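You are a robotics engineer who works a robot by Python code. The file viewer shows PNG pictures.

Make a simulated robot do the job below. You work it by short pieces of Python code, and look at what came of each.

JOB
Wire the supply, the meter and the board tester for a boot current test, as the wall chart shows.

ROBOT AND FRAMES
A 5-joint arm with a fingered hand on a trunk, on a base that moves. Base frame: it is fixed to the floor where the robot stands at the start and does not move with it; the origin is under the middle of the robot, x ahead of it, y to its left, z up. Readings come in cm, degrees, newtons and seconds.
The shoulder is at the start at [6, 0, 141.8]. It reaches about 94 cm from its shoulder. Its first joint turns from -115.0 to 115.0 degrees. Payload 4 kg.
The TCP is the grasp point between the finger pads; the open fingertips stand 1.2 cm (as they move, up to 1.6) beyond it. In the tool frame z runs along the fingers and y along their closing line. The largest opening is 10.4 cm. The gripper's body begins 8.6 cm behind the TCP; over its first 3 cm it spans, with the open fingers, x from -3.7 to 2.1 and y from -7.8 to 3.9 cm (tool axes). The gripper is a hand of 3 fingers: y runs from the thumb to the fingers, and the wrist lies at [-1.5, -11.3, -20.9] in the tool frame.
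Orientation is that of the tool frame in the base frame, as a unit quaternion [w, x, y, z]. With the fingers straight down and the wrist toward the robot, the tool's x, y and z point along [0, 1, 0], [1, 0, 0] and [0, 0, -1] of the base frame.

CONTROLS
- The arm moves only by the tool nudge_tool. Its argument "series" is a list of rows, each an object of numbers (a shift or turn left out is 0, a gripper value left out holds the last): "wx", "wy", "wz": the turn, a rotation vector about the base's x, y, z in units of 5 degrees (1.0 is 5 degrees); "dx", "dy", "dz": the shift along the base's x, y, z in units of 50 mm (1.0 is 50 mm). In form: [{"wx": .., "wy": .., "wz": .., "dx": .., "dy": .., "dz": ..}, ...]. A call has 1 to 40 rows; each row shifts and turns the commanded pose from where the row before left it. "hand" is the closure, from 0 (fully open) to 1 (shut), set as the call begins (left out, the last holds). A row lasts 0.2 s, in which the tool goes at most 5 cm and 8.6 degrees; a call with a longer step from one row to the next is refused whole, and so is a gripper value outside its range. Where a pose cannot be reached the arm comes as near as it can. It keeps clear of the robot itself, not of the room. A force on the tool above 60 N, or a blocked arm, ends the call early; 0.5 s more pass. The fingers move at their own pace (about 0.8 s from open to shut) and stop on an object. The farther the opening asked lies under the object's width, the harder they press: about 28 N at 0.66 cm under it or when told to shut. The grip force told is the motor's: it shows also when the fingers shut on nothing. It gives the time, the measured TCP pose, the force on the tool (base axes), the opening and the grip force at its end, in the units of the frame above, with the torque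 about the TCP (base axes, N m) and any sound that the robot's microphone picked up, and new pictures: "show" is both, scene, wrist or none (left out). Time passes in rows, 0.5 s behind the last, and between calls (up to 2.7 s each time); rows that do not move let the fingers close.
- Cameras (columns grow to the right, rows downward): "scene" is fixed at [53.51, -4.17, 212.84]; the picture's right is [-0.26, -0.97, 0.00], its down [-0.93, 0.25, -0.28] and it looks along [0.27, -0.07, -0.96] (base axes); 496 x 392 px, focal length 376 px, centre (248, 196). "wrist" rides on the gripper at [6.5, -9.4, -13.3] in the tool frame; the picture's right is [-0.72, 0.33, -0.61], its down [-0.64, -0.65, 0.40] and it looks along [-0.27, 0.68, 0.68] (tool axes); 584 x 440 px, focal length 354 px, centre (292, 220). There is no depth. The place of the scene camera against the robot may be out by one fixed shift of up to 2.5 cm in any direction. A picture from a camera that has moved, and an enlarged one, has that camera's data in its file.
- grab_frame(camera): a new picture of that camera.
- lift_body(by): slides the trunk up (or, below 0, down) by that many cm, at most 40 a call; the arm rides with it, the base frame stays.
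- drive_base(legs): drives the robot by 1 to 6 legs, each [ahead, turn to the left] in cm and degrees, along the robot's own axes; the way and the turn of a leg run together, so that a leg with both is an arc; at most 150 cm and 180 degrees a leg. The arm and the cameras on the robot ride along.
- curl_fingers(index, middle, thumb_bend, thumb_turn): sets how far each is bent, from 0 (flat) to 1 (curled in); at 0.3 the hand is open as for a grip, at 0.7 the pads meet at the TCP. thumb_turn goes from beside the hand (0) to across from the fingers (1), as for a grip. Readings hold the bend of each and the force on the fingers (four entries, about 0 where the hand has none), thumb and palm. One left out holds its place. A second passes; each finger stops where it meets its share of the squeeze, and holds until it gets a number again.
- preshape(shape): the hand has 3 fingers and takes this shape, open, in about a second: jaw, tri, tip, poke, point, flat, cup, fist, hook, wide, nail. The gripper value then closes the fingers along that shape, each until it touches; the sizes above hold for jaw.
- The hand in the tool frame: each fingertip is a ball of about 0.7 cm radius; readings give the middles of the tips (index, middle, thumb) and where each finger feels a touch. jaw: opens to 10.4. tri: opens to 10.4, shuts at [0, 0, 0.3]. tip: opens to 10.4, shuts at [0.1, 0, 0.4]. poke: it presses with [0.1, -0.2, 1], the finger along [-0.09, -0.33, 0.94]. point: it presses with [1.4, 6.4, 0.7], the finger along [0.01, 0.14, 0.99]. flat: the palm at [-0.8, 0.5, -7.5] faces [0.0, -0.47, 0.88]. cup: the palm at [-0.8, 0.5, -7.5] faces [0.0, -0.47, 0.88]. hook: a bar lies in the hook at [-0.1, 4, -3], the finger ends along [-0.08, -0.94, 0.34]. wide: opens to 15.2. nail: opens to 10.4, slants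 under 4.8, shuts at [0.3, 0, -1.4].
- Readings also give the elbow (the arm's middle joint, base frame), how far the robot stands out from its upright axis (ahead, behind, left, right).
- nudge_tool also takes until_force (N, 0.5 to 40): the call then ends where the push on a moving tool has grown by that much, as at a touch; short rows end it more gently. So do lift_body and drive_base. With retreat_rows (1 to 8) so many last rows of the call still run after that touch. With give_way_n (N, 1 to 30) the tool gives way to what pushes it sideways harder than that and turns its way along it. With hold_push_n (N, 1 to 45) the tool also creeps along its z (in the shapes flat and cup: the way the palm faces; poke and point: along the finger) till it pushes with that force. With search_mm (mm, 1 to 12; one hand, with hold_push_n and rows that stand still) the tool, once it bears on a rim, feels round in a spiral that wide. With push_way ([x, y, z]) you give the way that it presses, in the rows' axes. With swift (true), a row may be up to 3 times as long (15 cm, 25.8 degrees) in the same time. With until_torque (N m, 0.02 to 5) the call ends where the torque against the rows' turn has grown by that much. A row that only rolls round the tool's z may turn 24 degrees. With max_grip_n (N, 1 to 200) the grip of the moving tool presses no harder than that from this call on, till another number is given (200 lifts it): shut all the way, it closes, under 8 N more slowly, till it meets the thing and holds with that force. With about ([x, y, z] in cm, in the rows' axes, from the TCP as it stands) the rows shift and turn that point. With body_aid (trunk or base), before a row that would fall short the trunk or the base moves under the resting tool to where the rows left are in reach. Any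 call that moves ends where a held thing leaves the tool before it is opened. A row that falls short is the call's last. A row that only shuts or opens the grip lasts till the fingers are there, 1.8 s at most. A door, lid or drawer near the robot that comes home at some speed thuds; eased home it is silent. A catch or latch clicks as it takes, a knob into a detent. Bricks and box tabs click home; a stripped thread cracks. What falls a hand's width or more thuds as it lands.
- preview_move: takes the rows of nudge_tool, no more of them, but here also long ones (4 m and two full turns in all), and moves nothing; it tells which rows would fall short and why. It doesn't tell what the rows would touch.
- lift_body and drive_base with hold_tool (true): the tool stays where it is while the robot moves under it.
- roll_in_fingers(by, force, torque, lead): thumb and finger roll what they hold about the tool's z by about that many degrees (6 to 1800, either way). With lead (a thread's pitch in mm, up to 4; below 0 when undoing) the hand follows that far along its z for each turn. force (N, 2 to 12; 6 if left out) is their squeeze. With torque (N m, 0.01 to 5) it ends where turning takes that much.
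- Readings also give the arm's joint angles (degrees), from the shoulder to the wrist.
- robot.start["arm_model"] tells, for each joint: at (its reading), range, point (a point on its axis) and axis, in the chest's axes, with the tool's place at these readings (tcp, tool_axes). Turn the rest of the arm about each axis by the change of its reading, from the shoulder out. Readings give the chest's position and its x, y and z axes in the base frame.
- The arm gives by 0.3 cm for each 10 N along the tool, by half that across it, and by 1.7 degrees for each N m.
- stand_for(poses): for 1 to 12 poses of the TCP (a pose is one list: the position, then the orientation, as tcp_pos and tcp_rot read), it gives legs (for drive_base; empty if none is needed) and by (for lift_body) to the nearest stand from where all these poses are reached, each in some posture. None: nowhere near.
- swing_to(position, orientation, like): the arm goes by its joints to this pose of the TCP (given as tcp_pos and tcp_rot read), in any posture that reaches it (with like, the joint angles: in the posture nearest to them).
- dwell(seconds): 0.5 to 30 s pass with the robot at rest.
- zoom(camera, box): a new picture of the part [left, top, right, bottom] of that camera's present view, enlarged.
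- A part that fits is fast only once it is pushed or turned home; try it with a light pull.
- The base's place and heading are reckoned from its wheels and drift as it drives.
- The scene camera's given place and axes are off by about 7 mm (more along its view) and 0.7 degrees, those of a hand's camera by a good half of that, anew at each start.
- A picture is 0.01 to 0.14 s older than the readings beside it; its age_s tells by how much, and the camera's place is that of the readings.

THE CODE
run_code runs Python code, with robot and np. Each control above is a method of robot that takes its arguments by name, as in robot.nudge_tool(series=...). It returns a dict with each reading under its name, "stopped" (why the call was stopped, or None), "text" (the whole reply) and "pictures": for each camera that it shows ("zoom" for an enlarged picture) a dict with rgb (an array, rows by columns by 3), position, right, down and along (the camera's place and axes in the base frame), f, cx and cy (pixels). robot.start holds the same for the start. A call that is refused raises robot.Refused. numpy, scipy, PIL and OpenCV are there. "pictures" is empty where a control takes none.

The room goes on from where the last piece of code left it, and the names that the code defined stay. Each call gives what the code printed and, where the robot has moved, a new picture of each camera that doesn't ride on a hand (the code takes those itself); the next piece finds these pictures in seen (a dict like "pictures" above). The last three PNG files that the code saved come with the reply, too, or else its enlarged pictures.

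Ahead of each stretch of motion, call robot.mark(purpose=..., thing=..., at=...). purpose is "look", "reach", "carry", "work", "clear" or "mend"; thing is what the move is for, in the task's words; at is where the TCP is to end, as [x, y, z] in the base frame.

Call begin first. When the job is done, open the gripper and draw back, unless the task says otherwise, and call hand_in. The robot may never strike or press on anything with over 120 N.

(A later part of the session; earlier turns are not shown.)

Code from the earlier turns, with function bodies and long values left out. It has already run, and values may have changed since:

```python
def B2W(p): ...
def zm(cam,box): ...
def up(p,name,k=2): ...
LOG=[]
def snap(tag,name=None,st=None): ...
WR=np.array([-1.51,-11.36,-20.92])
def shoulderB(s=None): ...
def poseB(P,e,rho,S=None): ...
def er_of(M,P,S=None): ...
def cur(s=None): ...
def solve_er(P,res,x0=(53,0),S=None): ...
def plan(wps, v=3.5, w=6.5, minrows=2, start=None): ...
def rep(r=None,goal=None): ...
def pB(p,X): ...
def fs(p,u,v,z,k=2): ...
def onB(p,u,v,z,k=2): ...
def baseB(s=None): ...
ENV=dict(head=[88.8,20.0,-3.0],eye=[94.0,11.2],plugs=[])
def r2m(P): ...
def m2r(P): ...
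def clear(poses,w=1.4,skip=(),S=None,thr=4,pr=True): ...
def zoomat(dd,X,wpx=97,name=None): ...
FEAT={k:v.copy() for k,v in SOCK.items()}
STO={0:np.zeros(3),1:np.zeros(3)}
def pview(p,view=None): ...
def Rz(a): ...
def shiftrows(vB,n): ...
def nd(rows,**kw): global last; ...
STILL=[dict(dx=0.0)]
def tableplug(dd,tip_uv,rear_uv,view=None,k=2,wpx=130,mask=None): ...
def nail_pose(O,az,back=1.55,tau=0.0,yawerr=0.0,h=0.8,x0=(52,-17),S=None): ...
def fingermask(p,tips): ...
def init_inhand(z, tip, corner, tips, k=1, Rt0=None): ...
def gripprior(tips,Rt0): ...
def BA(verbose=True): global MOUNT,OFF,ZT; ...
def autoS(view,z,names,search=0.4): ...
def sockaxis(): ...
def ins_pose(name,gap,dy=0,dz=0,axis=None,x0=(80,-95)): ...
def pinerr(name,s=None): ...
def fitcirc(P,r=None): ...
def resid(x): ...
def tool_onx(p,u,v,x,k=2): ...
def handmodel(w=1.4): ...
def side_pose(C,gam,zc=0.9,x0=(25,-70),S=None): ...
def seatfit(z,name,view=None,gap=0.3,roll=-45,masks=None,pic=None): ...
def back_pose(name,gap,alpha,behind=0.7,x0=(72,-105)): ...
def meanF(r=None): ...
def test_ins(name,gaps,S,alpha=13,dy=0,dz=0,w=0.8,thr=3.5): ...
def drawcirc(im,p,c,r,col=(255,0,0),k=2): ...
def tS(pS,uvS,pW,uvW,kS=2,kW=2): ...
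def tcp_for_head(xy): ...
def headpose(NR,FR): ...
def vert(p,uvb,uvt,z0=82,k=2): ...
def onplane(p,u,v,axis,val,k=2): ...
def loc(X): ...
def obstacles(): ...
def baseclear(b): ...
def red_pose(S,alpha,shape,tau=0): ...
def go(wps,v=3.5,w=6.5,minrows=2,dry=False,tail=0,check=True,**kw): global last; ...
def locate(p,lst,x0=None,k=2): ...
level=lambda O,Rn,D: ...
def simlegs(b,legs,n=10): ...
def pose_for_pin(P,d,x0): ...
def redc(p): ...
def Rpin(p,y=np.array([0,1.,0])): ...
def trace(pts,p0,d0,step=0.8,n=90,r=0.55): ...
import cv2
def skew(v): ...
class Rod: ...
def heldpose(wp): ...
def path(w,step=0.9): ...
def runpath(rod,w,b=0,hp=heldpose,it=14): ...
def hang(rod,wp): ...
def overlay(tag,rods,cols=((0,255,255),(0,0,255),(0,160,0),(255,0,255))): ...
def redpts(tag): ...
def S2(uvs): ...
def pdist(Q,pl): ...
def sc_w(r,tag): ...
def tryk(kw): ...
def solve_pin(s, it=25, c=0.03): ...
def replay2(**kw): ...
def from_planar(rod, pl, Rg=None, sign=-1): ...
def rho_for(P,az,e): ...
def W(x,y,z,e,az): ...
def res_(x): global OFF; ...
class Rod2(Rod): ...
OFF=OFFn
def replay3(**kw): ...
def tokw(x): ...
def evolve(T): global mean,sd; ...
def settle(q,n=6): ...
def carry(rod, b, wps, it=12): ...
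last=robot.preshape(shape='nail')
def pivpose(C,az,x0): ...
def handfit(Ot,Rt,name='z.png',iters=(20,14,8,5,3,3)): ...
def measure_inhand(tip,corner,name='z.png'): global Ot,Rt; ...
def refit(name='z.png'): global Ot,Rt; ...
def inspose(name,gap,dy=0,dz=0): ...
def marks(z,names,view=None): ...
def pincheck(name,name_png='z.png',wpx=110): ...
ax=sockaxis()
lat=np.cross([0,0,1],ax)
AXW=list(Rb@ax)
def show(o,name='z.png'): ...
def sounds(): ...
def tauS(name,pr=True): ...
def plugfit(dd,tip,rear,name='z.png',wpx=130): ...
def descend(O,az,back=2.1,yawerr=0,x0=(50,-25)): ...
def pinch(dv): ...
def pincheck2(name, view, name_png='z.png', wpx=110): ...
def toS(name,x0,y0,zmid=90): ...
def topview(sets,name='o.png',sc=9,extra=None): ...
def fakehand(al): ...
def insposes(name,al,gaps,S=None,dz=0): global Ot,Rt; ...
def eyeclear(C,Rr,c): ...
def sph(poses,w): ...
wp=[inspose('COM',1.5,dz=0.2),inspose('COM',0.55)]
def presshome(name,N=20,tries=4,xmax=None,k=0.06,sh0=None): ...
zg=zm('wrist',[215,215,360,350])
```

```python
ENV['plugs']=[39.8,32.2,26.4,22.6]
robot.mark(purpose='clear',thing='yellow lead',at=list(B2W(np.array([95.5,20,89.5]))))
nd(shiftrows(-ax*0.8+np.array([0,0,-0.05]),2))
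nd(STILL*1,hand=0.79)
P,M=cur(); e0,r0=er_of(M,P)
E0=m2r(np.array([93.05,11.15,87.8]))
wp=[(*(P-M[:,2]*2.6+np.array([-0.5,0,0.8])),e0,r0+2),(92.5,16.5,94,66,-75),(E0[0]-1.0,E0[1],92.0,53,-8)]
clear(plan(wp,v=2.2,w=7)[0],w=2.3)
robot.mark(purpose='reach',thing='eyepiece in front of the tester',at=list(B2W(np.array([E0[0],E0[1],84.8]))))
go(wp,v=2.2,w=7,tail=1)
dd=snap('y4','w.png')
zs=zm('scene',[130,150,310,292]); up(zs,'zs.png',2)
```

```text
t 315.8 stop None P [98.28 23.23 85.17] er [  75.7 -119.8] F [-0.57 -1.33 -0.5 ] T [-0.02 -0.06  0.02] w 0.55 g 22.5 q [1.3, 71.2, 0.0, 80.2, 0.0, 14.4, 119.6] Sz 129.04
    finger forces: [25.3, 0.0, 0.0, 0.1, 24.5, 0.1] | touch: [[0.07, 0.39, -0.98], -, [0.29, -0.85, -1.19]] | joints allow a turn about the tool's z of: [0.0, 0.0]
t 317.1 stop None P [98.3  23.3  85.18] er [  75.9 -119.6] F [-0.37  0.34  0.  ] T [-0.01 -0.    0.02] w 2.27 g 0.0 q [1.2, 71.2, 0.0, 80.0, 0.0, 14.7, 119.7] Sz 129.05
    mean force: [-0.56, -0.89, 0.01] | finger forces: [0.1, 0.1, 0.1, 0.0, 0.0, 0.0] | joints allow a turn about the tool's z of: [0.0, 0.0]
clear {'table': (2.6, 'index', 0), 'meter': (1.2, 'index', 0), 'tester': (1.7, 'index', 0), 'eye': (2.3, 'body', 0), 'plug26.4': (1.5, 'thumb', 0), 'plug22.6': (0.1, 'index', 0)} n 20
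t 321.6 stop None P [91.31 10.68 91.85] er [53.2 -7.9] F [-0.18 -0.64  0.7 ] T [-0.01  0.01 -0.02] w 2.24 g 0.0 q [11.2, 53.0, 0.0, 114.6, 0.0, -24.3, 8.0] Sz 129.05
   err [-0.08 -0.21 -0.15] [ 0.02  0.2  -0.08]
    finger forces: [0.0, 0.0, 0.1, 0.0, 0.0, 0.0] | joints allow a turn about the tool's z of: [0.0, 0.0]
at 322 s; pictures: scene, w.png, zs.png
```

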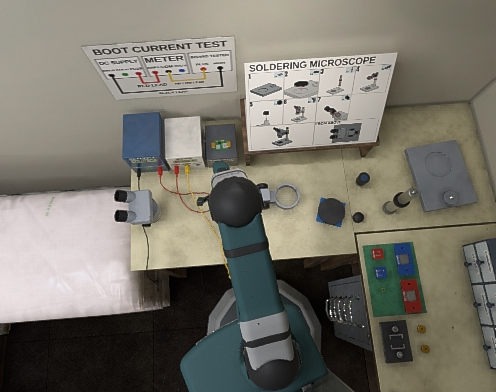

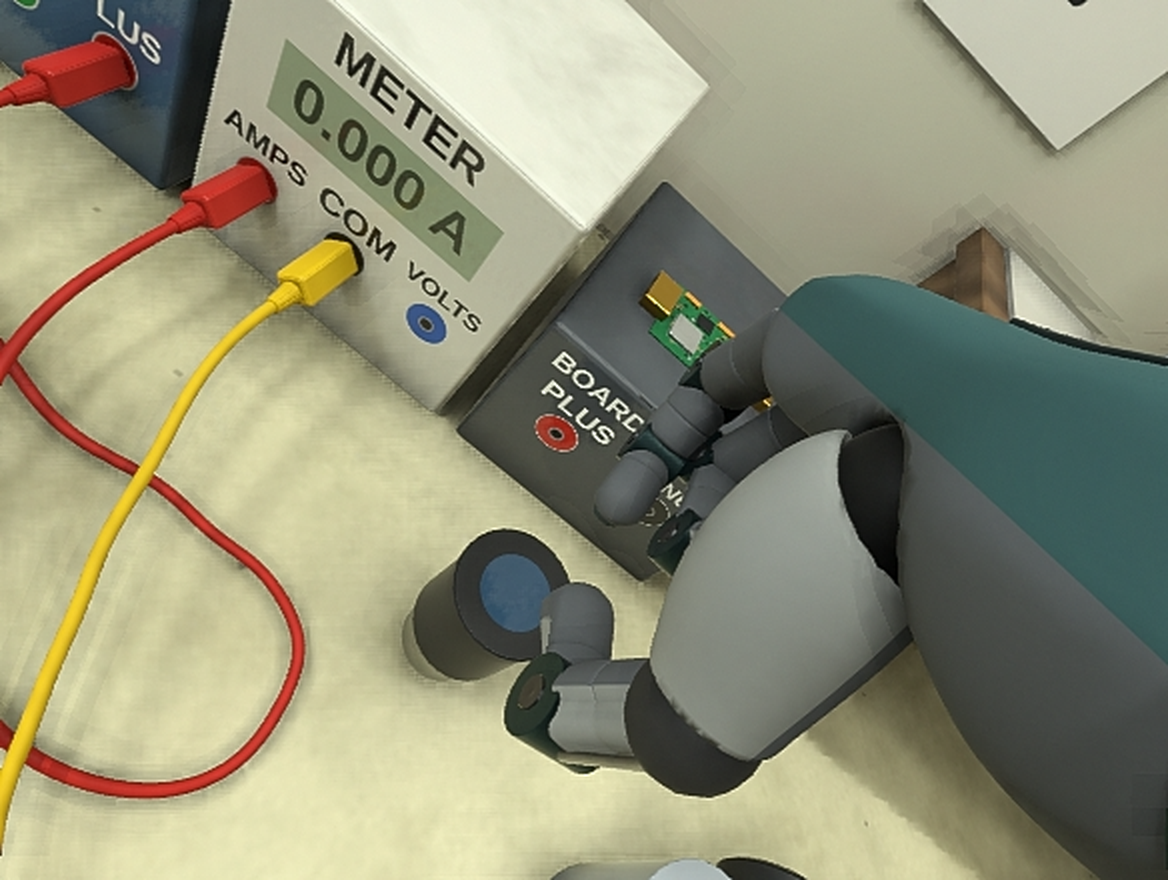

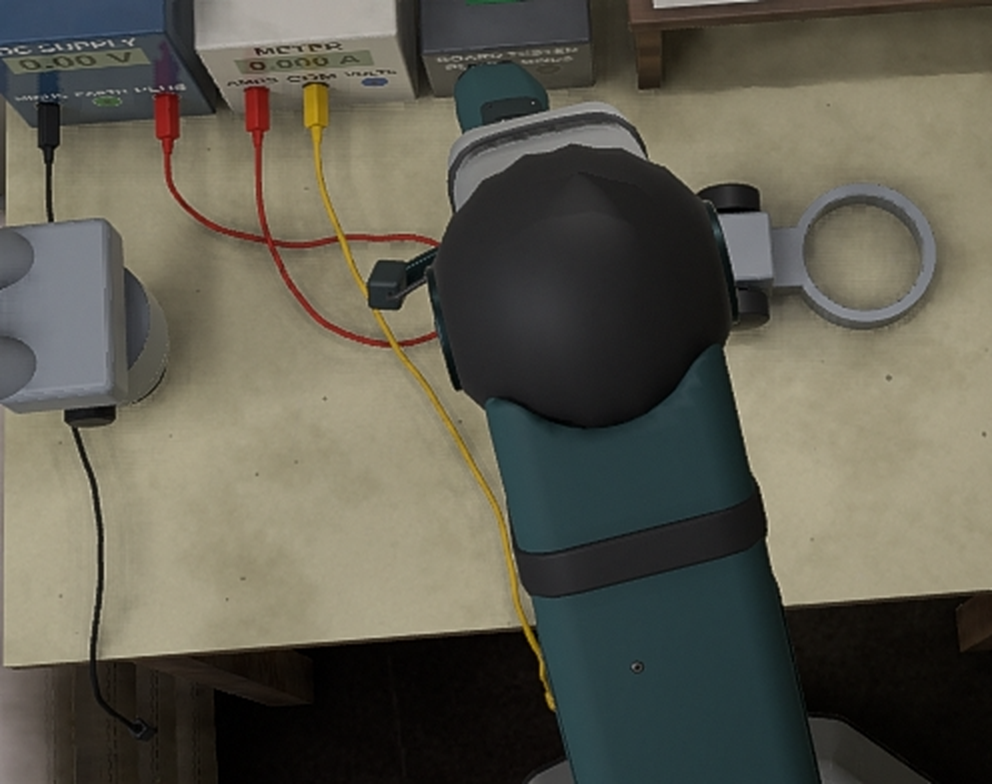

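```python
za=zoomat(dd,m2r(FEAT['TP']),wpx=130); autoS('y4',za,['TP']); zb=zoomat(dd,m2r(FEAT['VOLTS']),wpx=130); autoS('y4',zb,['VOLTS']); BA(verbose=False)
pw=pview(dd['pic'],'y4')
print('red',[np.round(onB(pw,u,v,82.25)[:2],1).tolist() for u,v in ((150,482),(240,555),(285,605),(298,660),(270,735),(210,780),(130,790))])
ze=zoomat(dd,E0-[0,0,2.5],wpx=130); pe=pview(ze,'y4'); im=np.ascontiguousarray(ze['rgb']).copy()
def circ(im,p,c,r,col=(0,255,255)):
    uv=np.array([pB(p,np.array(c)+r*np.array([np.cos(t),np.sin(t),0])) for t in np.linspace(0,2*np.pi,60)]); cv2.polylines(im,[np.round(uv*8).astype(np.int32)],True,col,1,cv2.LINE_AA,3)
circ(im,pe,E0,2.0); circ(im,pe,[E0[0],E0[1],82.0],1.5); circ(im,pe,[E0[0],E0[1],84.0],1.8,(255,0,255)); show(im)
for n,r0 in (('COM',40),('AMPS',50)):
    z=zoomat(dd,m2r(FEAT[n])-ax*1.6,wpx=110); o=seatfit(z,n,'y4',0.05,r0)
print(E0)
```

```text
y4 TP [310.86 216.8 ] 723 [0.01 0.14]
y4 VOLTS [314.38 222.76] 538 [-0.01  0.11]
red [[90.7, 21.5], [90.5, 18.0], [90.1, 15.8], [89.0, 14.4], [86.8, 13.7], [85.1, 14.3], [83.9, 15.8]]
fit n 140 med 0.5 inl 0.93 sd [0.01 0.   0.01 1.24 0.35 0.31]
COM gap 0.03 O [99.87 22.39 86.16] ypr [-0.22  0.02 60.61]
fit n 143 med 0.3 inl 0.97 sd [0.01 0.01 0.01 0.43 0.44 0.2 ]
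AMPS gap -0.04 O [99.92 26.18 86.16] ypr [-0.45 -0.87 52.42]
[92.4  10.89 87.8 ]
at 322 s; pictures: z.png
```

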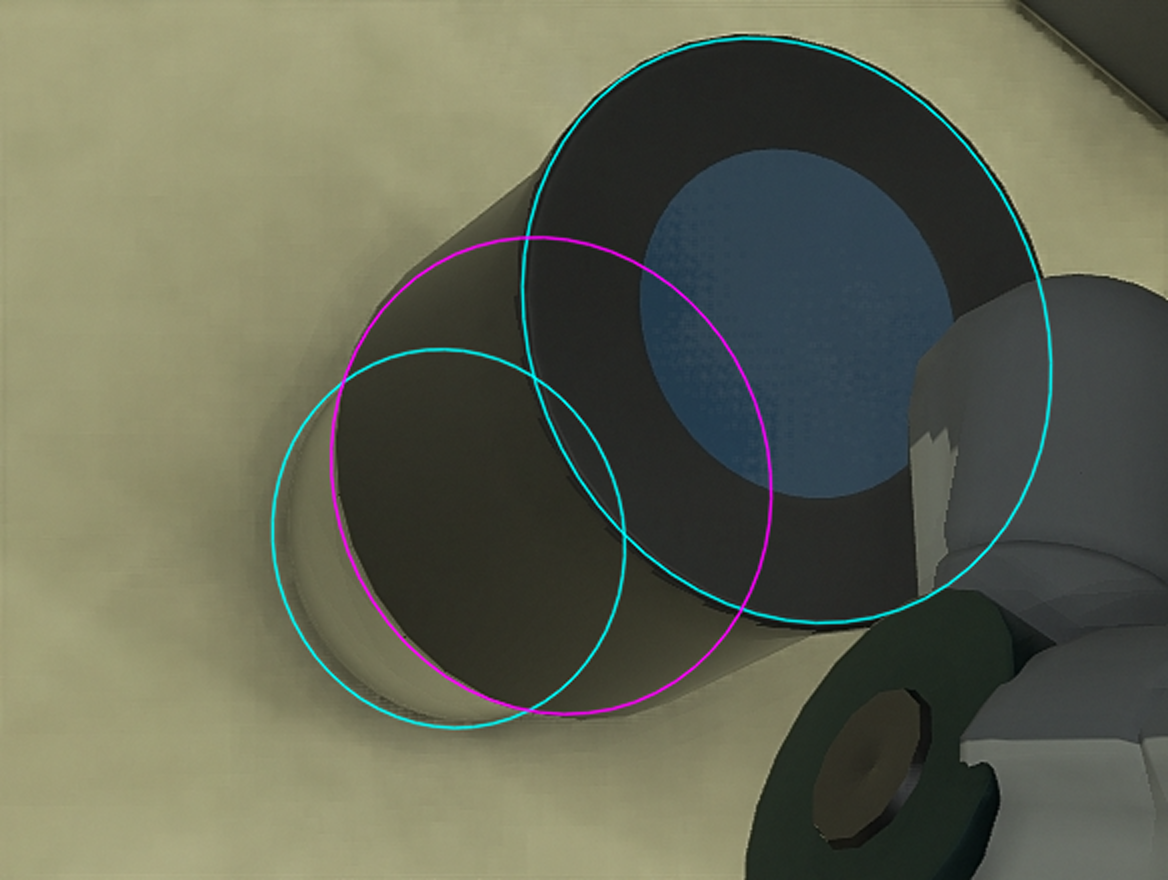

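```python
P,M=cur()
tipm=np.array([0.15,-0.1,-0.9])
Pe=np.array([E0[0],E0[1],86.2])-M@tipm
wp=[(Pe[0],Pe[1],90.2,53,-8),(*Pe,53,-8)]
clear(plan(wp,v=1.2,w=4)[0][2:],w=5.6,thr=3)
go(wp[:1],v=1.0,w=4,minrows=3,hand=0.45)
P,M=cur(); print(last['fingertips'],[np.round(P+M@np.array(t),2) for t in last['fingertips']])
dd=snap('e_a','w.png')
```

```text
clear {'table': (2.1, 'index', 5), 'eye': (0.2, 'middle', 5)} n 6
t 322.9 stop None P [92.48 10.86 90.34] er [52.9 -7.8] F [ 0.18  0.14 -0.6 ] T [-0.02 -0.    0.01] w 5.69 g 0.1 q [11.2, 56.1, 0.0, 111.2, 0.0, -24.4, 8.0] Sz 129.05
   err [-0.01  0.04  0.14] [ 0.14 -0.03  0.26]
    finger forces: [0.0, 0.1, 0.0, 0.0, 0.0, 0.0] | joints allow a turn about the tool's z of: [0.0, 0.0]
[[0.02, 3.47, -0.75], [-0.95, -0.36, -4.68], [-0.03, -3.64, -0.88]] [array([95.95, 11.02, 91.08]), array([92.22,  9.49, 94.92]), array([88.86, 10.53, 91.23])]
at 323 s; pictures: scene, w.png
```

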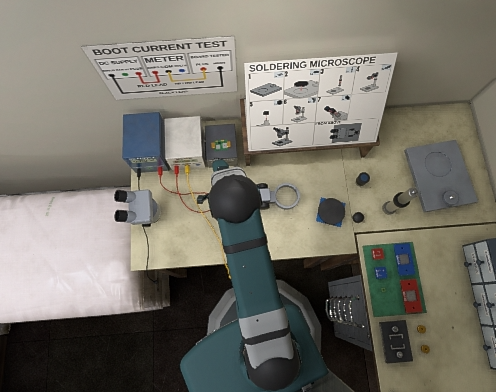

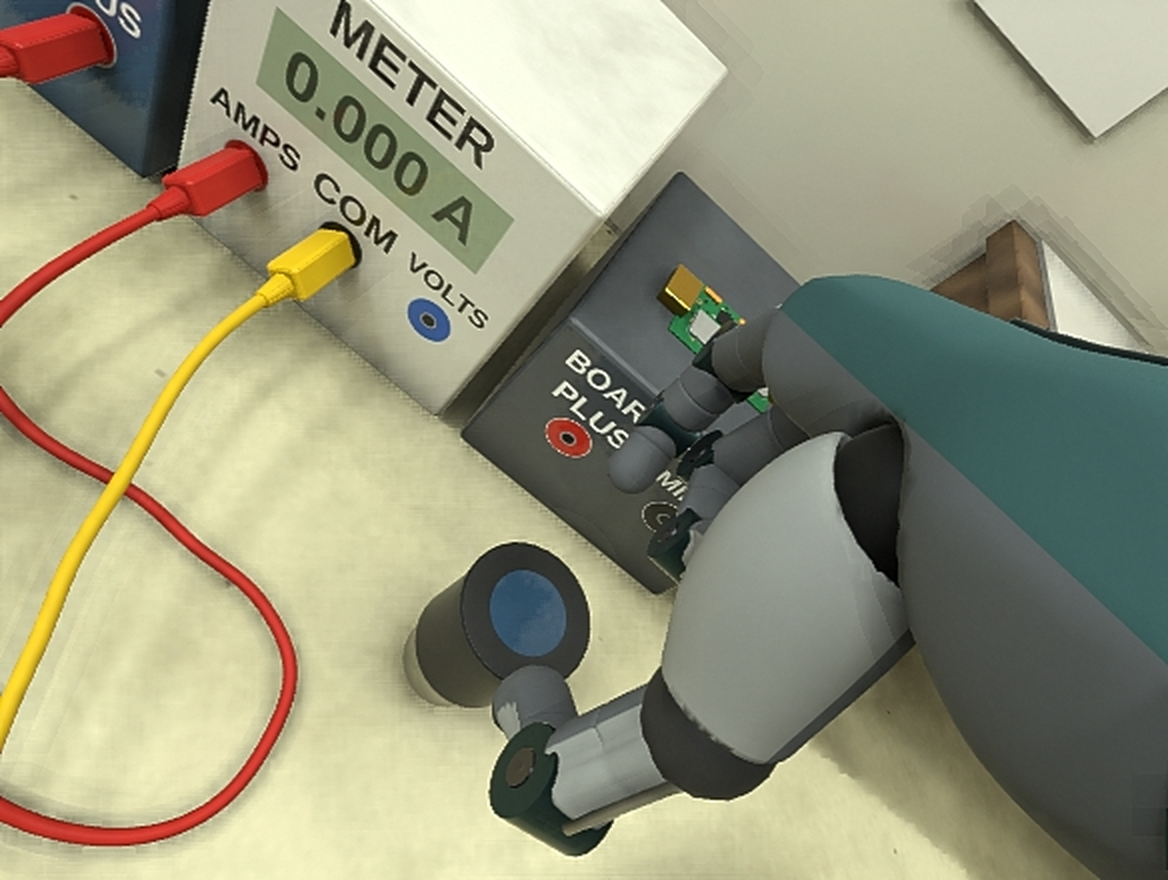

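```python
nd(shiftrows(np.array([0,0.1,-4.55]),7),until_force=2.5)
assert last['stopped'] is None
nd(STILL*5,hand=0.75,max_grip_n=6)
P,M=cur(); print(last['fingertips'],[np.round(P+M@np.array(t),2) for t in last['fingertips']])
dd=snap('e_b','w.png')
```

```text
t 325.1 stop None P [92.53 10.92 85.71] er [52.8 -7.9] F [ 0.4  -1.04  0.  ] T [-0.02 -0.   -0.01] w 5.69 g 0.1 q [11.2, 63.7, 0.0, 106.7, 0.0, -27.5, 8.0] Sz 129.05
    finger forces: [0.0, 0.0, 0.0, 0.0, 0.1, 0.1] | joints allow a turn about the tool's z of: [0.0, 0.0]
t 327.0 stop None P [92.5  10.9  85.69] er [52.8 -7.8] F [ 0.88 -0.34 -0.3 ] T [-0.02  0.01 -0.01] w 3.36 g 5.6 q [11.2, 63.7, 0.0, 106.7, 0.0, -27.6, 8.0] Sz 129.05
    mean force: [0.03, -0.18, 0.0] | finger forces: [6.2, 0.0, 0.0, 0.0, 6.1, 0.0] | touch: [[0.2, 1.92, -1.43], -, [0.2, -2.12, -1.36]] | joints allow a turn about the tool's z of: [0.0, 0.0]
[[0.2, 2.39, -1.29], [-0.94, -0.28, -5.88], [0.16, -2.7, -1.4]] [array([94.88, 11.13, 86.99]), array([92.32,  9.44, 91.47]), array([89.81, 10.78, 87.1 ])]
at 327 s; pictures: scene, w.png
```

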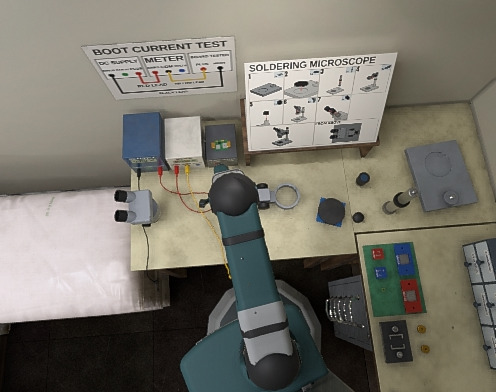

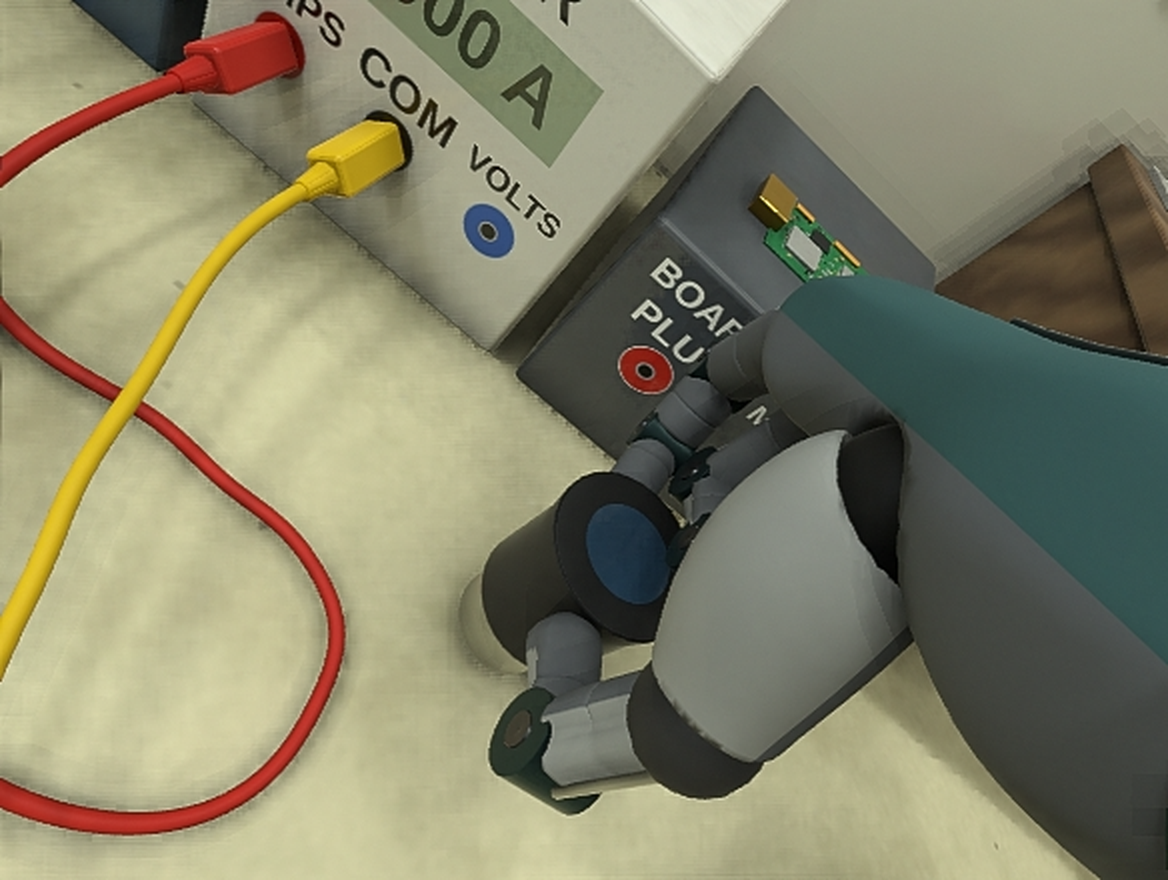

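```python
P,M=cur(); e0,r0=er_of(M,P)
D=np.array([-1.85,3.55,0])
robot.mark(purpose='carry',thing='eyepiece in front of the tester',at=list(B2W(P+D)))
go([(*(P+D*0.12+[0,0,0.17]),e0,r0),(*(P+D*0.9+[0,0,0.17]),e0,r0),(*(P+D+[0,0,-0.05]),e0,r0)],v=0.55,w=2,tail=2)
dd=snap('e_c','w.png'); pw=pview(dd['pic']); im=np.ascontiguousarray(dd['pic']['rgb']).copy()
circ(im,pw,E0+D,2.0); circ(im,pw,[E0[0]+D[0],E0[1]+D[1],82.0],1.45); show(im,'w.png')
```

```text
t 329.5 stop None P [90.68 14.54 85.77] er [52.9 -8.1] F [ 0.01  0.51 -0.8 ] T [0.   0.   0.02] w 3.36 g 5.9 q [7.1, 63.2, 0.0, 108.6, 0.0, -28.9, 8.1] Sz 129.05
   err [0.03 0.09 0.13] [ 0.11  0.11 -0.15]
    mean force: [-0.22, -0.33, -0.26] | finger forces: [6.2, 0.1, 0.0, 0.1, 6.2, 0.0] | touch: [[0.23, 1.9, -1.35], -, [0.15, -2.03, -1.41]] | joints allow a turn about the tool's z of: [0.0, 0.0]
at 330 s; pictures: scene, w.png
```

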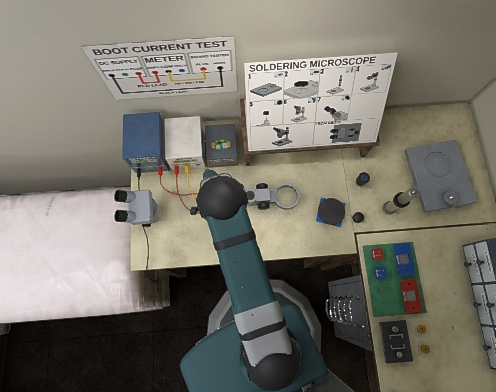

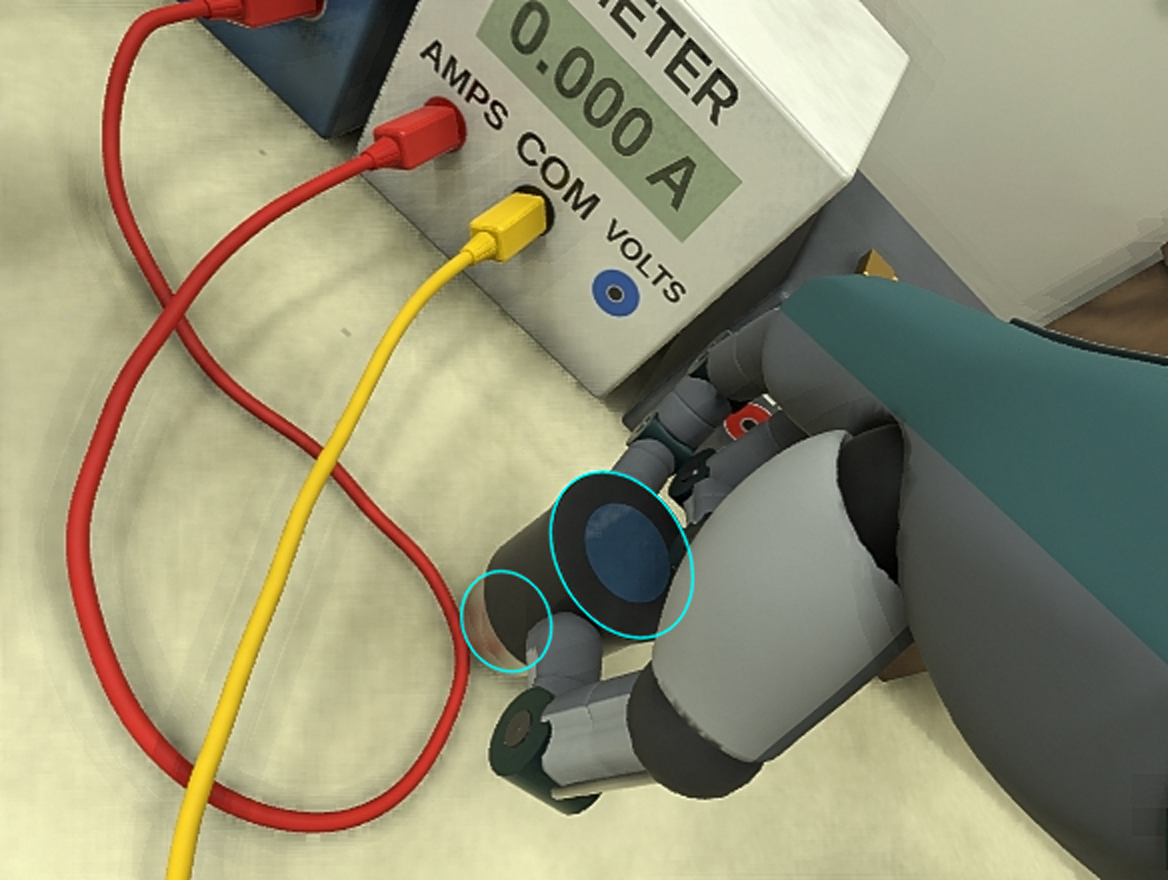

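```python
P,M=cur(); e0,r0=er_of(M,P)
robot.mark(purpose='clear',thing='eyepiece in front of the tester',at=list(B2W(P+[-1,0,6.5])))
nd(STILL*2,hand=0.47)
go([(*(P+[0,0,3.5]),e0,r0),(*(P+[-1.0,0,6.5]),e0,r0)],v=1.3,w=3)
dd=snap('e_d','w.png'); pw=pview(dd['pic']); im=np.ascontiguousarray(dd['pic']['rgb']).copy()
circ(im,pw,E0+D,2.0); circ(im,pw,[E0[0]+D[0],E0[1]+D[1],82.0],1.45); show(im,'w.png')
ENV['eye']=list(r2m(E0+D)[:2]); print(ENV)
zY=zm('scene',[200,240,264,290]); up(zY,'z.png',2)
zB=zm('scene',[125,245,189,295]); up(zB,'z1.png',2)
```

```text
t 330.7 stop None P [90.68 14.55 85.76] er [52.9 -8.2] F [0.65 0.33 0.9 ] T [-0.01 -0.01  0.01] w 5.5 g 0.1 q [7.1, 63.2, 0.0, 108.6, 0.0, -28.9, 8.1] Sz 129.05
    mean force: [-0.06, -0.16, -0.16] | finger forces: [0.1, 0.0, 0.0, 0.0, 0.1, 0.0] | joints allow a turn about the tool's z of: [0.0, 0.0]
t 332.8 stop None P [89.51 14.49 92.25] er [52.9 -8.3] F [ 0.96  0.28 -0.5 ] T [ 0.01 -0.01 -0.04] w 5.5 g 0.0 q [6.8, 52.2, 0.0, 116.5, 0.0, -25.8, 8.4] Sz 129.05
   err [-0.17 -0.05 -0.02] [ 0.03  0.08 -0.18]
    finger forces: [0.0, 0.0, 0.0, 0.1, 0.0, 0.0] | joints allow a turn about the tool's z of: [0.0, 0.0]
{'head': [np.float64(84.13), np.float64(35.89), np.float64(1.0)], 'eye': [np.float64(91.18297807836579), np.float64(14.712526287568526)], 'plugs': [39.8, 32.2, 26.4, 22.6]}
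at 333 s; pictures: scene, w.png, z.png, z1.png
```

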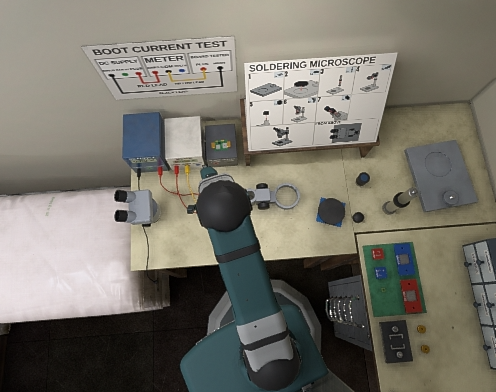

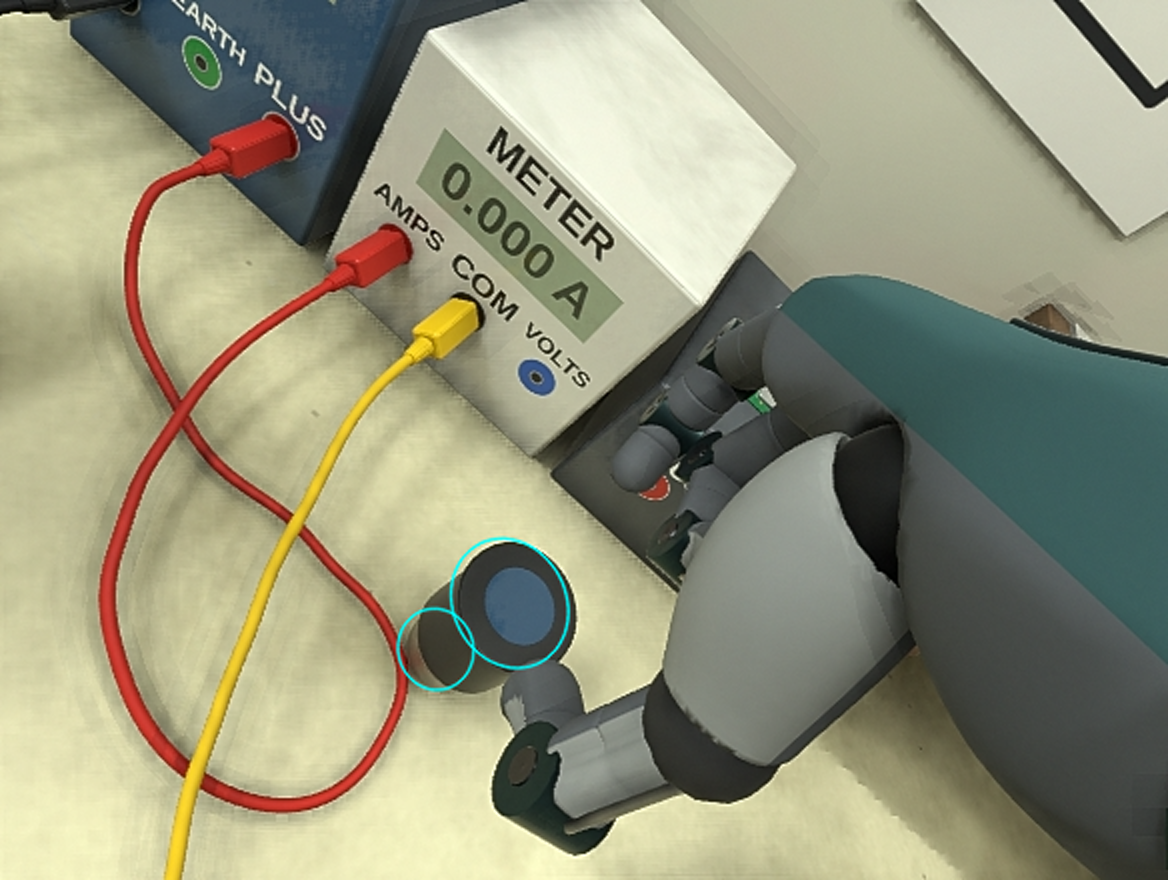

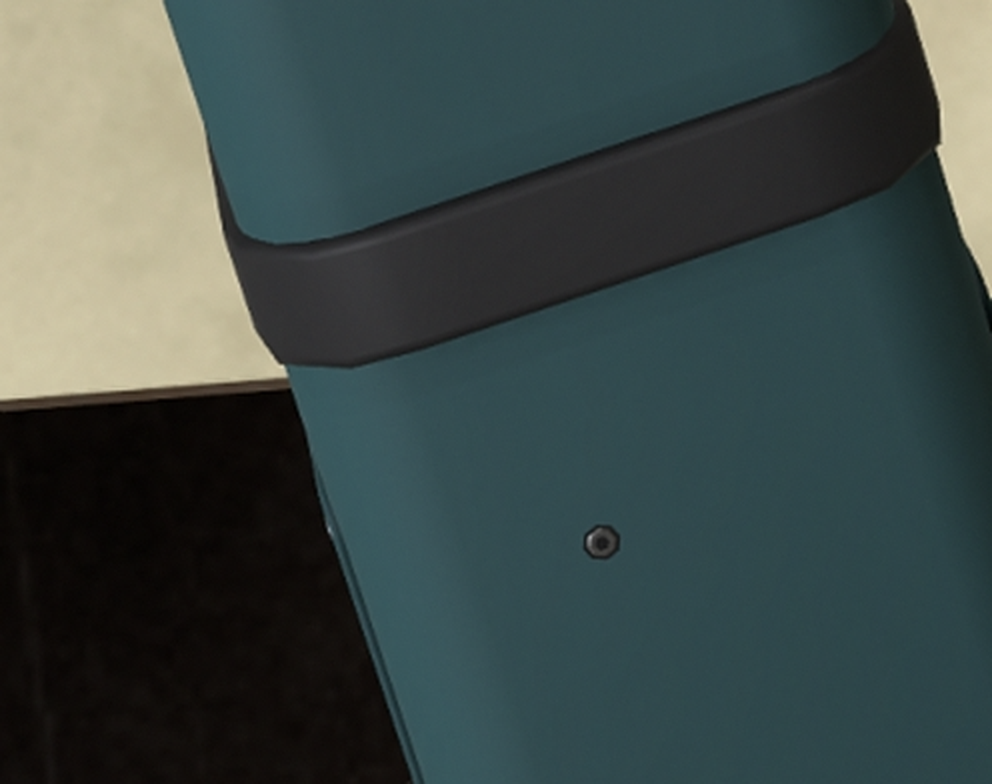

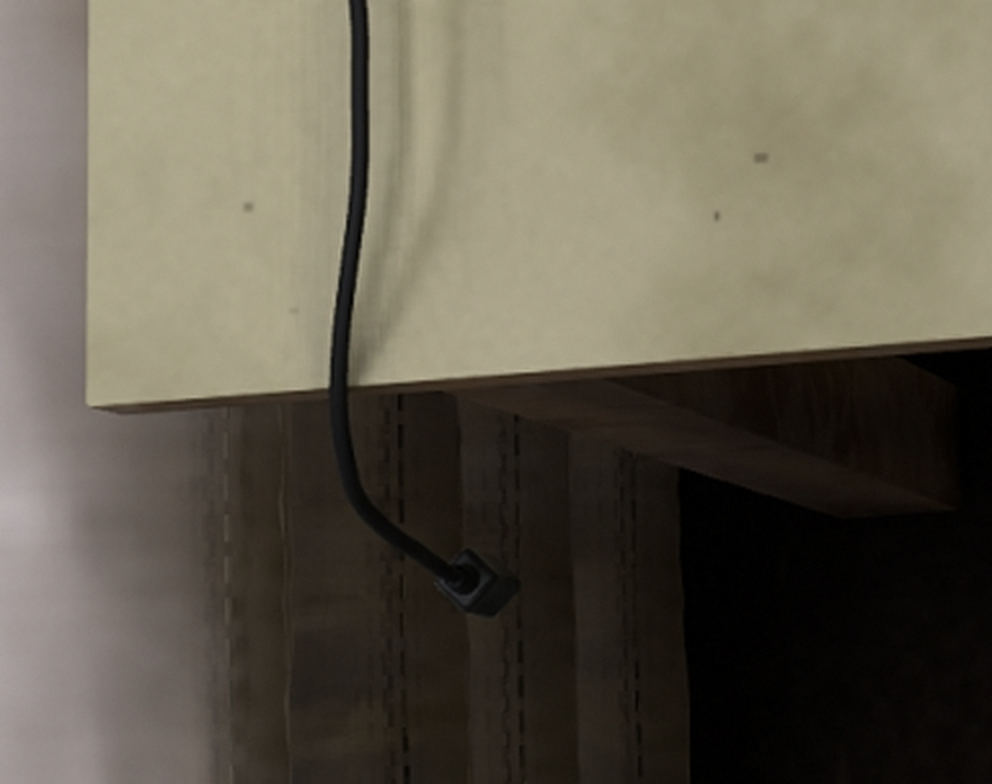

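```python
ps=robot.grab_frame(camera='scene')['pictures']['scene']
print('yellow',[np.round(m2r(fs(ps,229.3,276.5,z,k=1)),1).tolist() for z in (66,69,72)])
print('black scene',[np.round(m2r(fs(zB,468,580,z)),1).tolist() for z in (66,69,72,75)])
L3=[l for l in LOG if l['tag']=='lay3b'][-1]['pic']; print('black wrist',[np.round(onB(pview(L3),521,277,z),1).tolist() for z in (66,69,72,75)])
Lg=[l for l in LOG if l['tag']=='pG2'][-1]['pic']; print('black wrist2',[np.round(onB(pview(Lg),35,18,z),1).tolist() for z in (66,69,72,75)])
ob=obstacles(); print({k:(type(v).__name__, v if isinstance(v,tuple) else '') for k,v in list(ob.items())[:3]})
for q in ((60,10,80),(60,10,70),(70,10,70),(70,10,77),(64,40,70)):
    v=ob['table']; print(q, v(np.array([q],float)) if callable(v) else None)
def airpose(C,al,S,pinw=np.array([0,0,-1.]),x0=(14,85)):
    pt=np.array([np.cos(np.radians(al)),0,np.sin(np.radians(al))]); Pq=np.array(C,float)
    for _ in range(4):
        (e,r),_=solve_er(Pq,lambda M: M@pt-pinw,x0=x0,S=S); Mq=poseB(Pq,e,r,S); Pq=np.array(C)-Mq@np.array([0.25,-0.2,-1.35])
    return Pq,(e,r),Mq
def joints(Pq,er,S):
    W_=Pq+poseB(Pq,*er,S)@WR; r=np.linalg.norm((W_-S)[:2]); h=W_[2]-S[2]; D_=np.hypot(r,h); a=np.degrees(np.arctan2(h,r))
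    u=a+np.degrees(np.arccos(np.clip((34.1**2+D_**2-35.6**2)/(2*34.1*D_),-1,1))); f=a-np.degrees(np.arccos(np.clip((35.6**2+D_**2-34.1**2)/(2*35.6*D_),-1,1)))
    return 'r %.1f D %.1f q2 %.0f fore %.0f q6 %.0f'%(r,D_,83.7-u,f,er[0]+f)
for S in (np.array([26,-5.3,129.]),np.array([26,-5.3,118.]),np.array([23,-6,129.])):
    for nm,C in (('Y',(62.5,9.5,68.5)),('B',(62.3,38.5,68))):
        Pq,er,Mq=airpose(C,20,S); print(S,nm,np.round(Pq,1),np.round(er,1),'z az %.0f'%np.degrees(np.arctan2(Mq[1,2],Mq[0,2])),joints(Pq,er,S),'cam',np.round(Pq+Mq@[6.5,-9.4,-13.3],1))
```

```text
yellow [[61.7, 10.6, 66.0], [61.4, 10.5, 69.0], [61.2, 10.4, 72.0]]
black scene [[61.6, 38.7, 66.0], [61.4, 38.0, 69.0], [61.2, 37.3, 72.0], [61.0, 36.6, 75.0]]
black wrist [[61.4, 38.7, 66.0], [61.7, 38.2, 69.0], [62.0, 37.7, 72.0], [62.3, 37.2, 75.0]]
black wrist2 [[61.4, 37.3, 66.0], [60.9, 35.1, 69.0], [60.5, 32.8, 72.0], [60.1, 30.5, 75.0]]
{'table': ('function', ''), 'supply': ('function', ''), 'meter': ('function', '')}
(60, 10, 80) [5.8]
(60, 10, 70) [6.14]
(70, 10, 70) [2.]
(70, 10, 77) [-4.2]
(64, 40, 70) [2.69]
[ 26.   -5.3 129. ] Y [63.9  9.4 68.3] [15.9 77.6] z az -13 r 18.5 D 55.3 q2 116 fore -107 q6 -91 cam [47.4  3.6 66.7]
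[ 26.   -5.3 129. ] B [63.6 39.  67.8] [15.9 77.6] z az 14 r 36.0 D 63.8 q2 115 fore -79 q6 -63 cam [51.6 26.3 66.2]
[ 26.   -5.3 118. ] Y [63.9  9.4 68.3] [15.9 77.6] z az -13 r 18.5 D 45.1 q2 98 fore -114 q6 -98 cam [47.4  3.6 66.7]
[ 26.   -5.3 118. ] B [63.6 39.  67.8] [15.9 77.6] z az 14 r 36.0 D 55.0 q2 94 fore -86 q6 -70 cam [51.6 26.3 66.2]
[ 23.  -6. 129.] Y [63.9  9.4 68.3] [15.9 77.6] z az -14 r 21.5 D 56.4 q2 114 fore -103 q6 -87 cam [47.3  3.8 66.7]
[ 23.  -6. 129.] B [63.6 39.  67.8] [15.9 77.6] z az 12 r 38.5 D 65.2 q2 116 fore -74 q6 -58 cam [51.2 26.7 66.2]
at 333 s; pictures: none, as the robot has not moved
```

```python
S0=shoulderB(); h0=baseB()[2]
def relpose(Pq,S,h): return S0*[1,1,0]+Rz(h0-h)@(np.array(Pq)-S*[1,1,0])
for S,h in ((np.array([26,-5.3,129.]),13),(np.array([24,-5.8,129.]),13)):
    Pq,er,Mq=airpose((61.6,10.5,67),20,S); Pr=relpose(Pq,S,h)
    try: go([(*(Pr+[0,0,25]),30,30),(*Pr,*er)],v=4.5,w=8,dry=True)
    except Exception as ex: print(ex)
_sh=shoulderB
def withS(S,f):
    global shoulderB
    shoulderB=lambda s=None: np.array(S,float)
    try: return f()
    finally: shoulderB=_sh
for S in ([26,-5.3,118.],[26,-5.3,112.],[33,-3,120]):
  for n in ('TP','TM'):
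    for al in (15,20):
        def f():
            pp=insposes(n,al,(1.5,0.5,-0.7,-1.9)); er=er_of(pp[-1][1],pp[-1][0]); print(S,n,al,np.round(er),joints(pp[-1][0],er,np.array(S)),end=' '); clear(pp,w=1.0,thr=2)
        withS(S,f)
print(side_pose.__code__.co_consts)
for S in ([26,-5.3,118.],[33,25,125.]):
    for C in ((83.5,35.5),(87,28)):
        def f():
            sv=list(ENV['head']); ENV['head']=list(r2m(np.r_[C,85.9])[:2])+[1]
            o=side_pose([C[0],C[1],85.9],15,1.1); Pq,er,Mq=o; print(S,C,np.round(Pq,1),np.round(er),'z',np.round(Mq[:,2],2),'y',np.round(Mq[:,1],2),joints(Pq,er,np.array(S)),end=' '); clear([(Pq,Mq)],w=8,thr=2.5); ENV['head']=sv
        withS(S,f)
```

```text
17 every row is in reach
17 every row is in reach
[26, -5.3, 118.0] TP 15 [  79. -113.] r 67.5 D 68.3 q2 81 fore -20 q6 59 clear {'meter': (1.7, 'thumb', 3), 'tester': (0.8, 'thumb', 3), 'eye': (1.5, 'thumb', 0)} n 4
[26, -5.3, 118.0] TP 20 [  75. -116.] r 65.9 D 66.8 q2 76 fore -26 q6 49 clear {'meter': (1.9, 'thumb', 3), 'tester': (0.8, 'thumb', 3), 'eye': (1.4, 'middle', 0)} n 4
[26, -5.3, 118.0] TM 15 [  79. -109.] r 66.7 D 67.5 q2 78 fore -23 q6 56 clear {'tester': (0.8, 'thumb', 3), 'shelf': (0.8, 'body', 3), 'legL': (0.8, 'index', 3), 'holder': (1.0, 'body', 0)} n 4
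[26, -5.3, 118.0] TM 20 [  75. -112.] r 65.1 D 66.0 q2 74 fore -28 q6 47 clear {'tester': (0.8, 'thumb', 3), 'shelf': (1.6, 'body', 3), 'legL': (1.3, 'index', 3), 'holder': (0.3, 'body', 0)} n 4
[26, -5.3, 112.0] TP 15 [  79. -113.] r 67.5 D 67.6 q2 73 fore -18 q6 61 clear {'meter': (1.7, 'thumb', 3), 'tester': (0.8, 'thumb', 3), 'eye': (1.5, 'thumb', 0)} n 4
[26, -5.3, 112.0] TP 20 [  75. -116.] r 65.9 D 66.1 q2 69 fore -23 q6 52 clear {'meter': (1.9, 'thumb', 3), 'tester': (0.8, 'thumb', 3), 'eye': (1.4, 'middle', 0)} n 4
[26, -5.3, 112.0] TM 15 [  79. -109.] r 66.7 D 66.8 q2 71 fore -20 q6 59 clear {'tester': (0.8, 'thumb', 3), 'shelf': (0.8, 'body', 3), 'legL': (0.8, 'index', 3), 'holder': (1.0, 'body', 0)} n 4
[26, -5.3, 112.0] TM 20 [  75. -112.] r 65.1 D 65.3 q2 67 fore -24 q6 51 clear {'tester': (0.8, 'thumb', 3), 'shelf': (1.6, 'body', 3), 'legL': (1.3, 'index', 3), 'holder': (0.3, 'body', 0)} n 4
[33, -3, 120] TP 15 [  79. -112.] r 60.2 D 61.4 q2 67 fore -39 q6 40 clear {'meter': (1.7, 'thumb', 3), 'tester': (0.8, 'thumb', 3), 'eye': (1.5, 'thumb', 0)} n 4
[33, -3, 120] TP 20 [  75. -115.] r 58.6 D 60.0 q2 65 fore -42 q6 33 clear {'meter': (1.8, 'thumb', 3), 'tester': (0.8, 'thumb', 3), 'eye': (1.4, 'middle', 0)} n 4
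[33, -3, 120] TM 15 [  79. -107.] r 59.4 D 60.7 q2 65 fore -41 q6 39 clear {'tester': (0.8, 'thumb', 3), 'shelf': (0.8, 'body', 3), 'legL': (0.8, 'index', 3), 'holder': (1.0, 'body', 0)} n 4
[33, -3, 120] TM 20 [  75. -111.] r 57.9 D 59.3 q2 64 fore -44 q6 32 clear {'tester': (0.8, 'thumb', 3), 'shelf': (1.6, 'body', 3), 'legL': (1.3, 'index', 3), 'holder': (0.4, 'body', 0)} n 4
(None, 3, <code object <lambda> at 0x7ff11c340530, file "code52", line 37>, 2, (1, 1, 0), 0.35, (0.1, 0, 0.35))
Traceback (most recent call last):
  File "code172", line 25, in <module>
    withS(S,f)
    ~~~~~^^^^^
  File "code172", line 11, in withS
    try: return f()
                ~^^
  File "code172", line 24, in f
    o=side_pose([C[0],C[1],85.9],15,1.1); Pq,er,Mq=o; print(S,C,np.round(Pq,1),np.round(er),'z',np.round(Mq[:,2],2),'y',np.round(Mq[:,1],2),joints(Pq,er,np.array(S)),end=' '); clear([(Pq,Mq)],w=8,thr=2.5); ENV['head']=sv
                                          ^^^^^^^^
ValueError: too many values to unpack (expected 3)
at 333 s; pictures: scene
```

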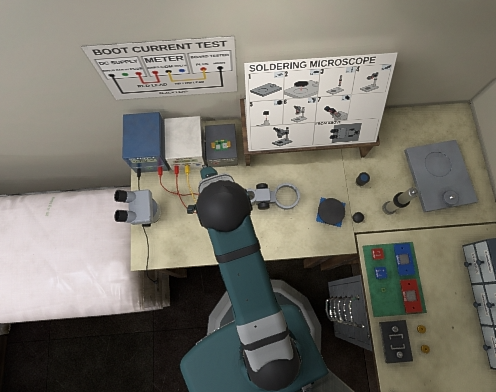

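```python
ENV['head']=[84.13,35.89,1.0]
for S,h in ((np.array([28,-4.8,129.]),13),(np.array([30,-4.3,129.]),13),(np.array([28,-4.8,120.]),13),(np.array([26.5,-5.2,120.]),13)):
    Pq,er,Mq=airpose((61.6,10.5,67),22,S); Pr=relpose(Pq,S,h)+[0,0,129.05-S[2]]; print(S,joints(Pq,er,S),end=' ')
    try: go([(*(Pr+[2,0,15]),25,60),(*(Pr-Rz(h0-h)@Mq[:,2]*3),*er),(*Pr,*er)],v=4.5,w=8,dry=True)
    except Exception as ex: print(ex)
for S in ([27.5,-5,120.],[33,25,125.]):
    for C in ((83.5,35.5),(87,28)):
        def f():
            ENV['head']=list(r2m(np.r_[C,85.9])[:2])+[1]
            o=side_pose([C[0],C[1],85.9],15,1.1); Pq=np.array(o[0][:3]) if len(o[0])>=3 else None
            Mq=[q for q in o if isinstance(q,np.ndarray) and q.shape==(3,3)][0]; er=er_of(Mq,Pq)
            print(S,C,np.round(Pq,1),np.round(er),'z',np.round(Mq[:,2],2),'y',np.round(Mq[:,1],2),joints(Pq,er,np.array(S)),end=' '); clear([(Pq,Mq)],w=8,thr=2.5)
        try: withS(S,f)
        finally: ENV['head']=[84.13,35.89,1.0]
```

```text
[ 28.   -4.8 129. ] r 16.2 D 55.5 q2 118 fore -109 q6 -92 17 every row is in reach
[ 30.   -4.3 129. ] r 14.2 D 54.9 q2 120 fore -112 q6 -95 17 every row is in reach
[ 28.   -4.8 120. ] r 16.2 D 46.9 q2 104 fore -116 q6 -99 18 every row is in reach
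[ 26.5  -5.2 120. ] r 17.8 D 47.5 q2 103 fore -114 q6 -96 17 every row is in reach
[27.5, -5, 120.0] (83.5, 35.5) [83.1 34.5 85.9] [ 12. -81.] z [ 0.33  0.91 -0.26] y [ 0.94 -0.34 -0.  ] r 44.9 D 54.1 q2 77 fore -72 q6 -60 clear {'table': (2.2, 'wrist', 0), 'head': (0.4, 'index', 0), 'foot': (1.1, 'middle', 0), 'knob': (1.6, 'thumb', 0), 'lowcyl': (0.0, 'index', 0)} n 1
[27.5, -5, 120.0] (87, 28) [86.5 27.  85.9] [ 12. -81.] z [ 0.43  0.86 -0.26] y [ 0.89 -0.45 -0.  ] r 43.8 D 53.2 q2 77 fore -74 q6 -62 clear {'table': (2.2, 'wrist', 0), 'head': (0.4, 'index', 0), 'foot': (1.1, 'middle', 0), 'knob': (1.4, 'thumb', 0), 'lowcyl': (0.0, 'index', 0)} n 1
[33, 25, 125.0] (83.5, 35.5) [82.7 34.7 85.9] [ 12. -81.] z [ 0.69  0.68 -0.26] y [ 0.7  -0.71 -0.  ] r 27.3 D 44.5 q2 84 fore -101 q6 -89 clear {'table': (2.2, 'wrist', 0), 'head': (0.4, 'index', 0), 'foot': (1.1, 'middle', 0), 'knob': (1.1, 'thenar', 0), 'lowcyl': (0.0, 'index', 0)} n 1
[33, 25, 125.0] (87, 28) [86.1 27.3 85.9] [ 12. -81.] z [ 0.78  0.57 -0.26] y [ 0.59 -0.8  -0.  ] r 29.8 D 46.1 q2 83 fore -97 q6 -85 clear {'table': (2.2, 'wrist', 0), 'head': (0.4, 'index', 0), 'foot': (1.1, 'middle', 0), 'knob': (0.9, 'thenar', 0), 'lowcyl': (0.0, 'index', 0)} n 1
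at 333 s; pictures: scene
```

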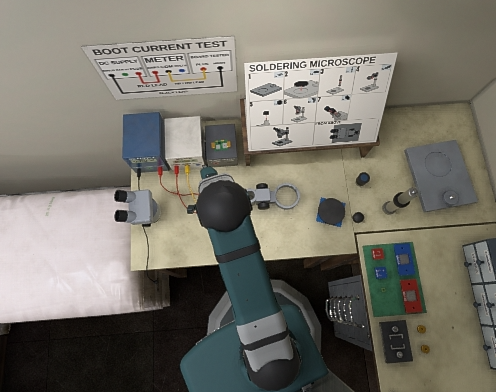

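```python
robot.mark(purpose='reach',thing='yellow lead',at=list(B2W(np.array([63,10.3,67.]))))
last=robot.drive_base(legs=[[-12,-6]]); rep(); print(last['stopped'],baseB(),shoulderB())
STAND=5; STO[5]=OFF.copy()
dd=snap('s5a','w.png')
zY=zm('scene',[200,240,264,290]); up(zY,'z.png',2)
```

```text
t 334.1 stop None P [79.81  4.74 92.02] er [53.  -8.2] F [0.1  0.02 0.  ] T [-0.04  0.02 -0.04] w 5.5 g 0.1 q [6.7, 52.1, 0.0, 116.5, 0.0, -25.8, 8.4] Sz 128.98
    finger forces: [0.0, 0.0, 0.1, 0.0, 0.0, 0.0]
None [23.43 -5.71 14.68] [ 29.23  -4.19 128.97]
at 334 s; pictures: scene, w.png, z.png
```

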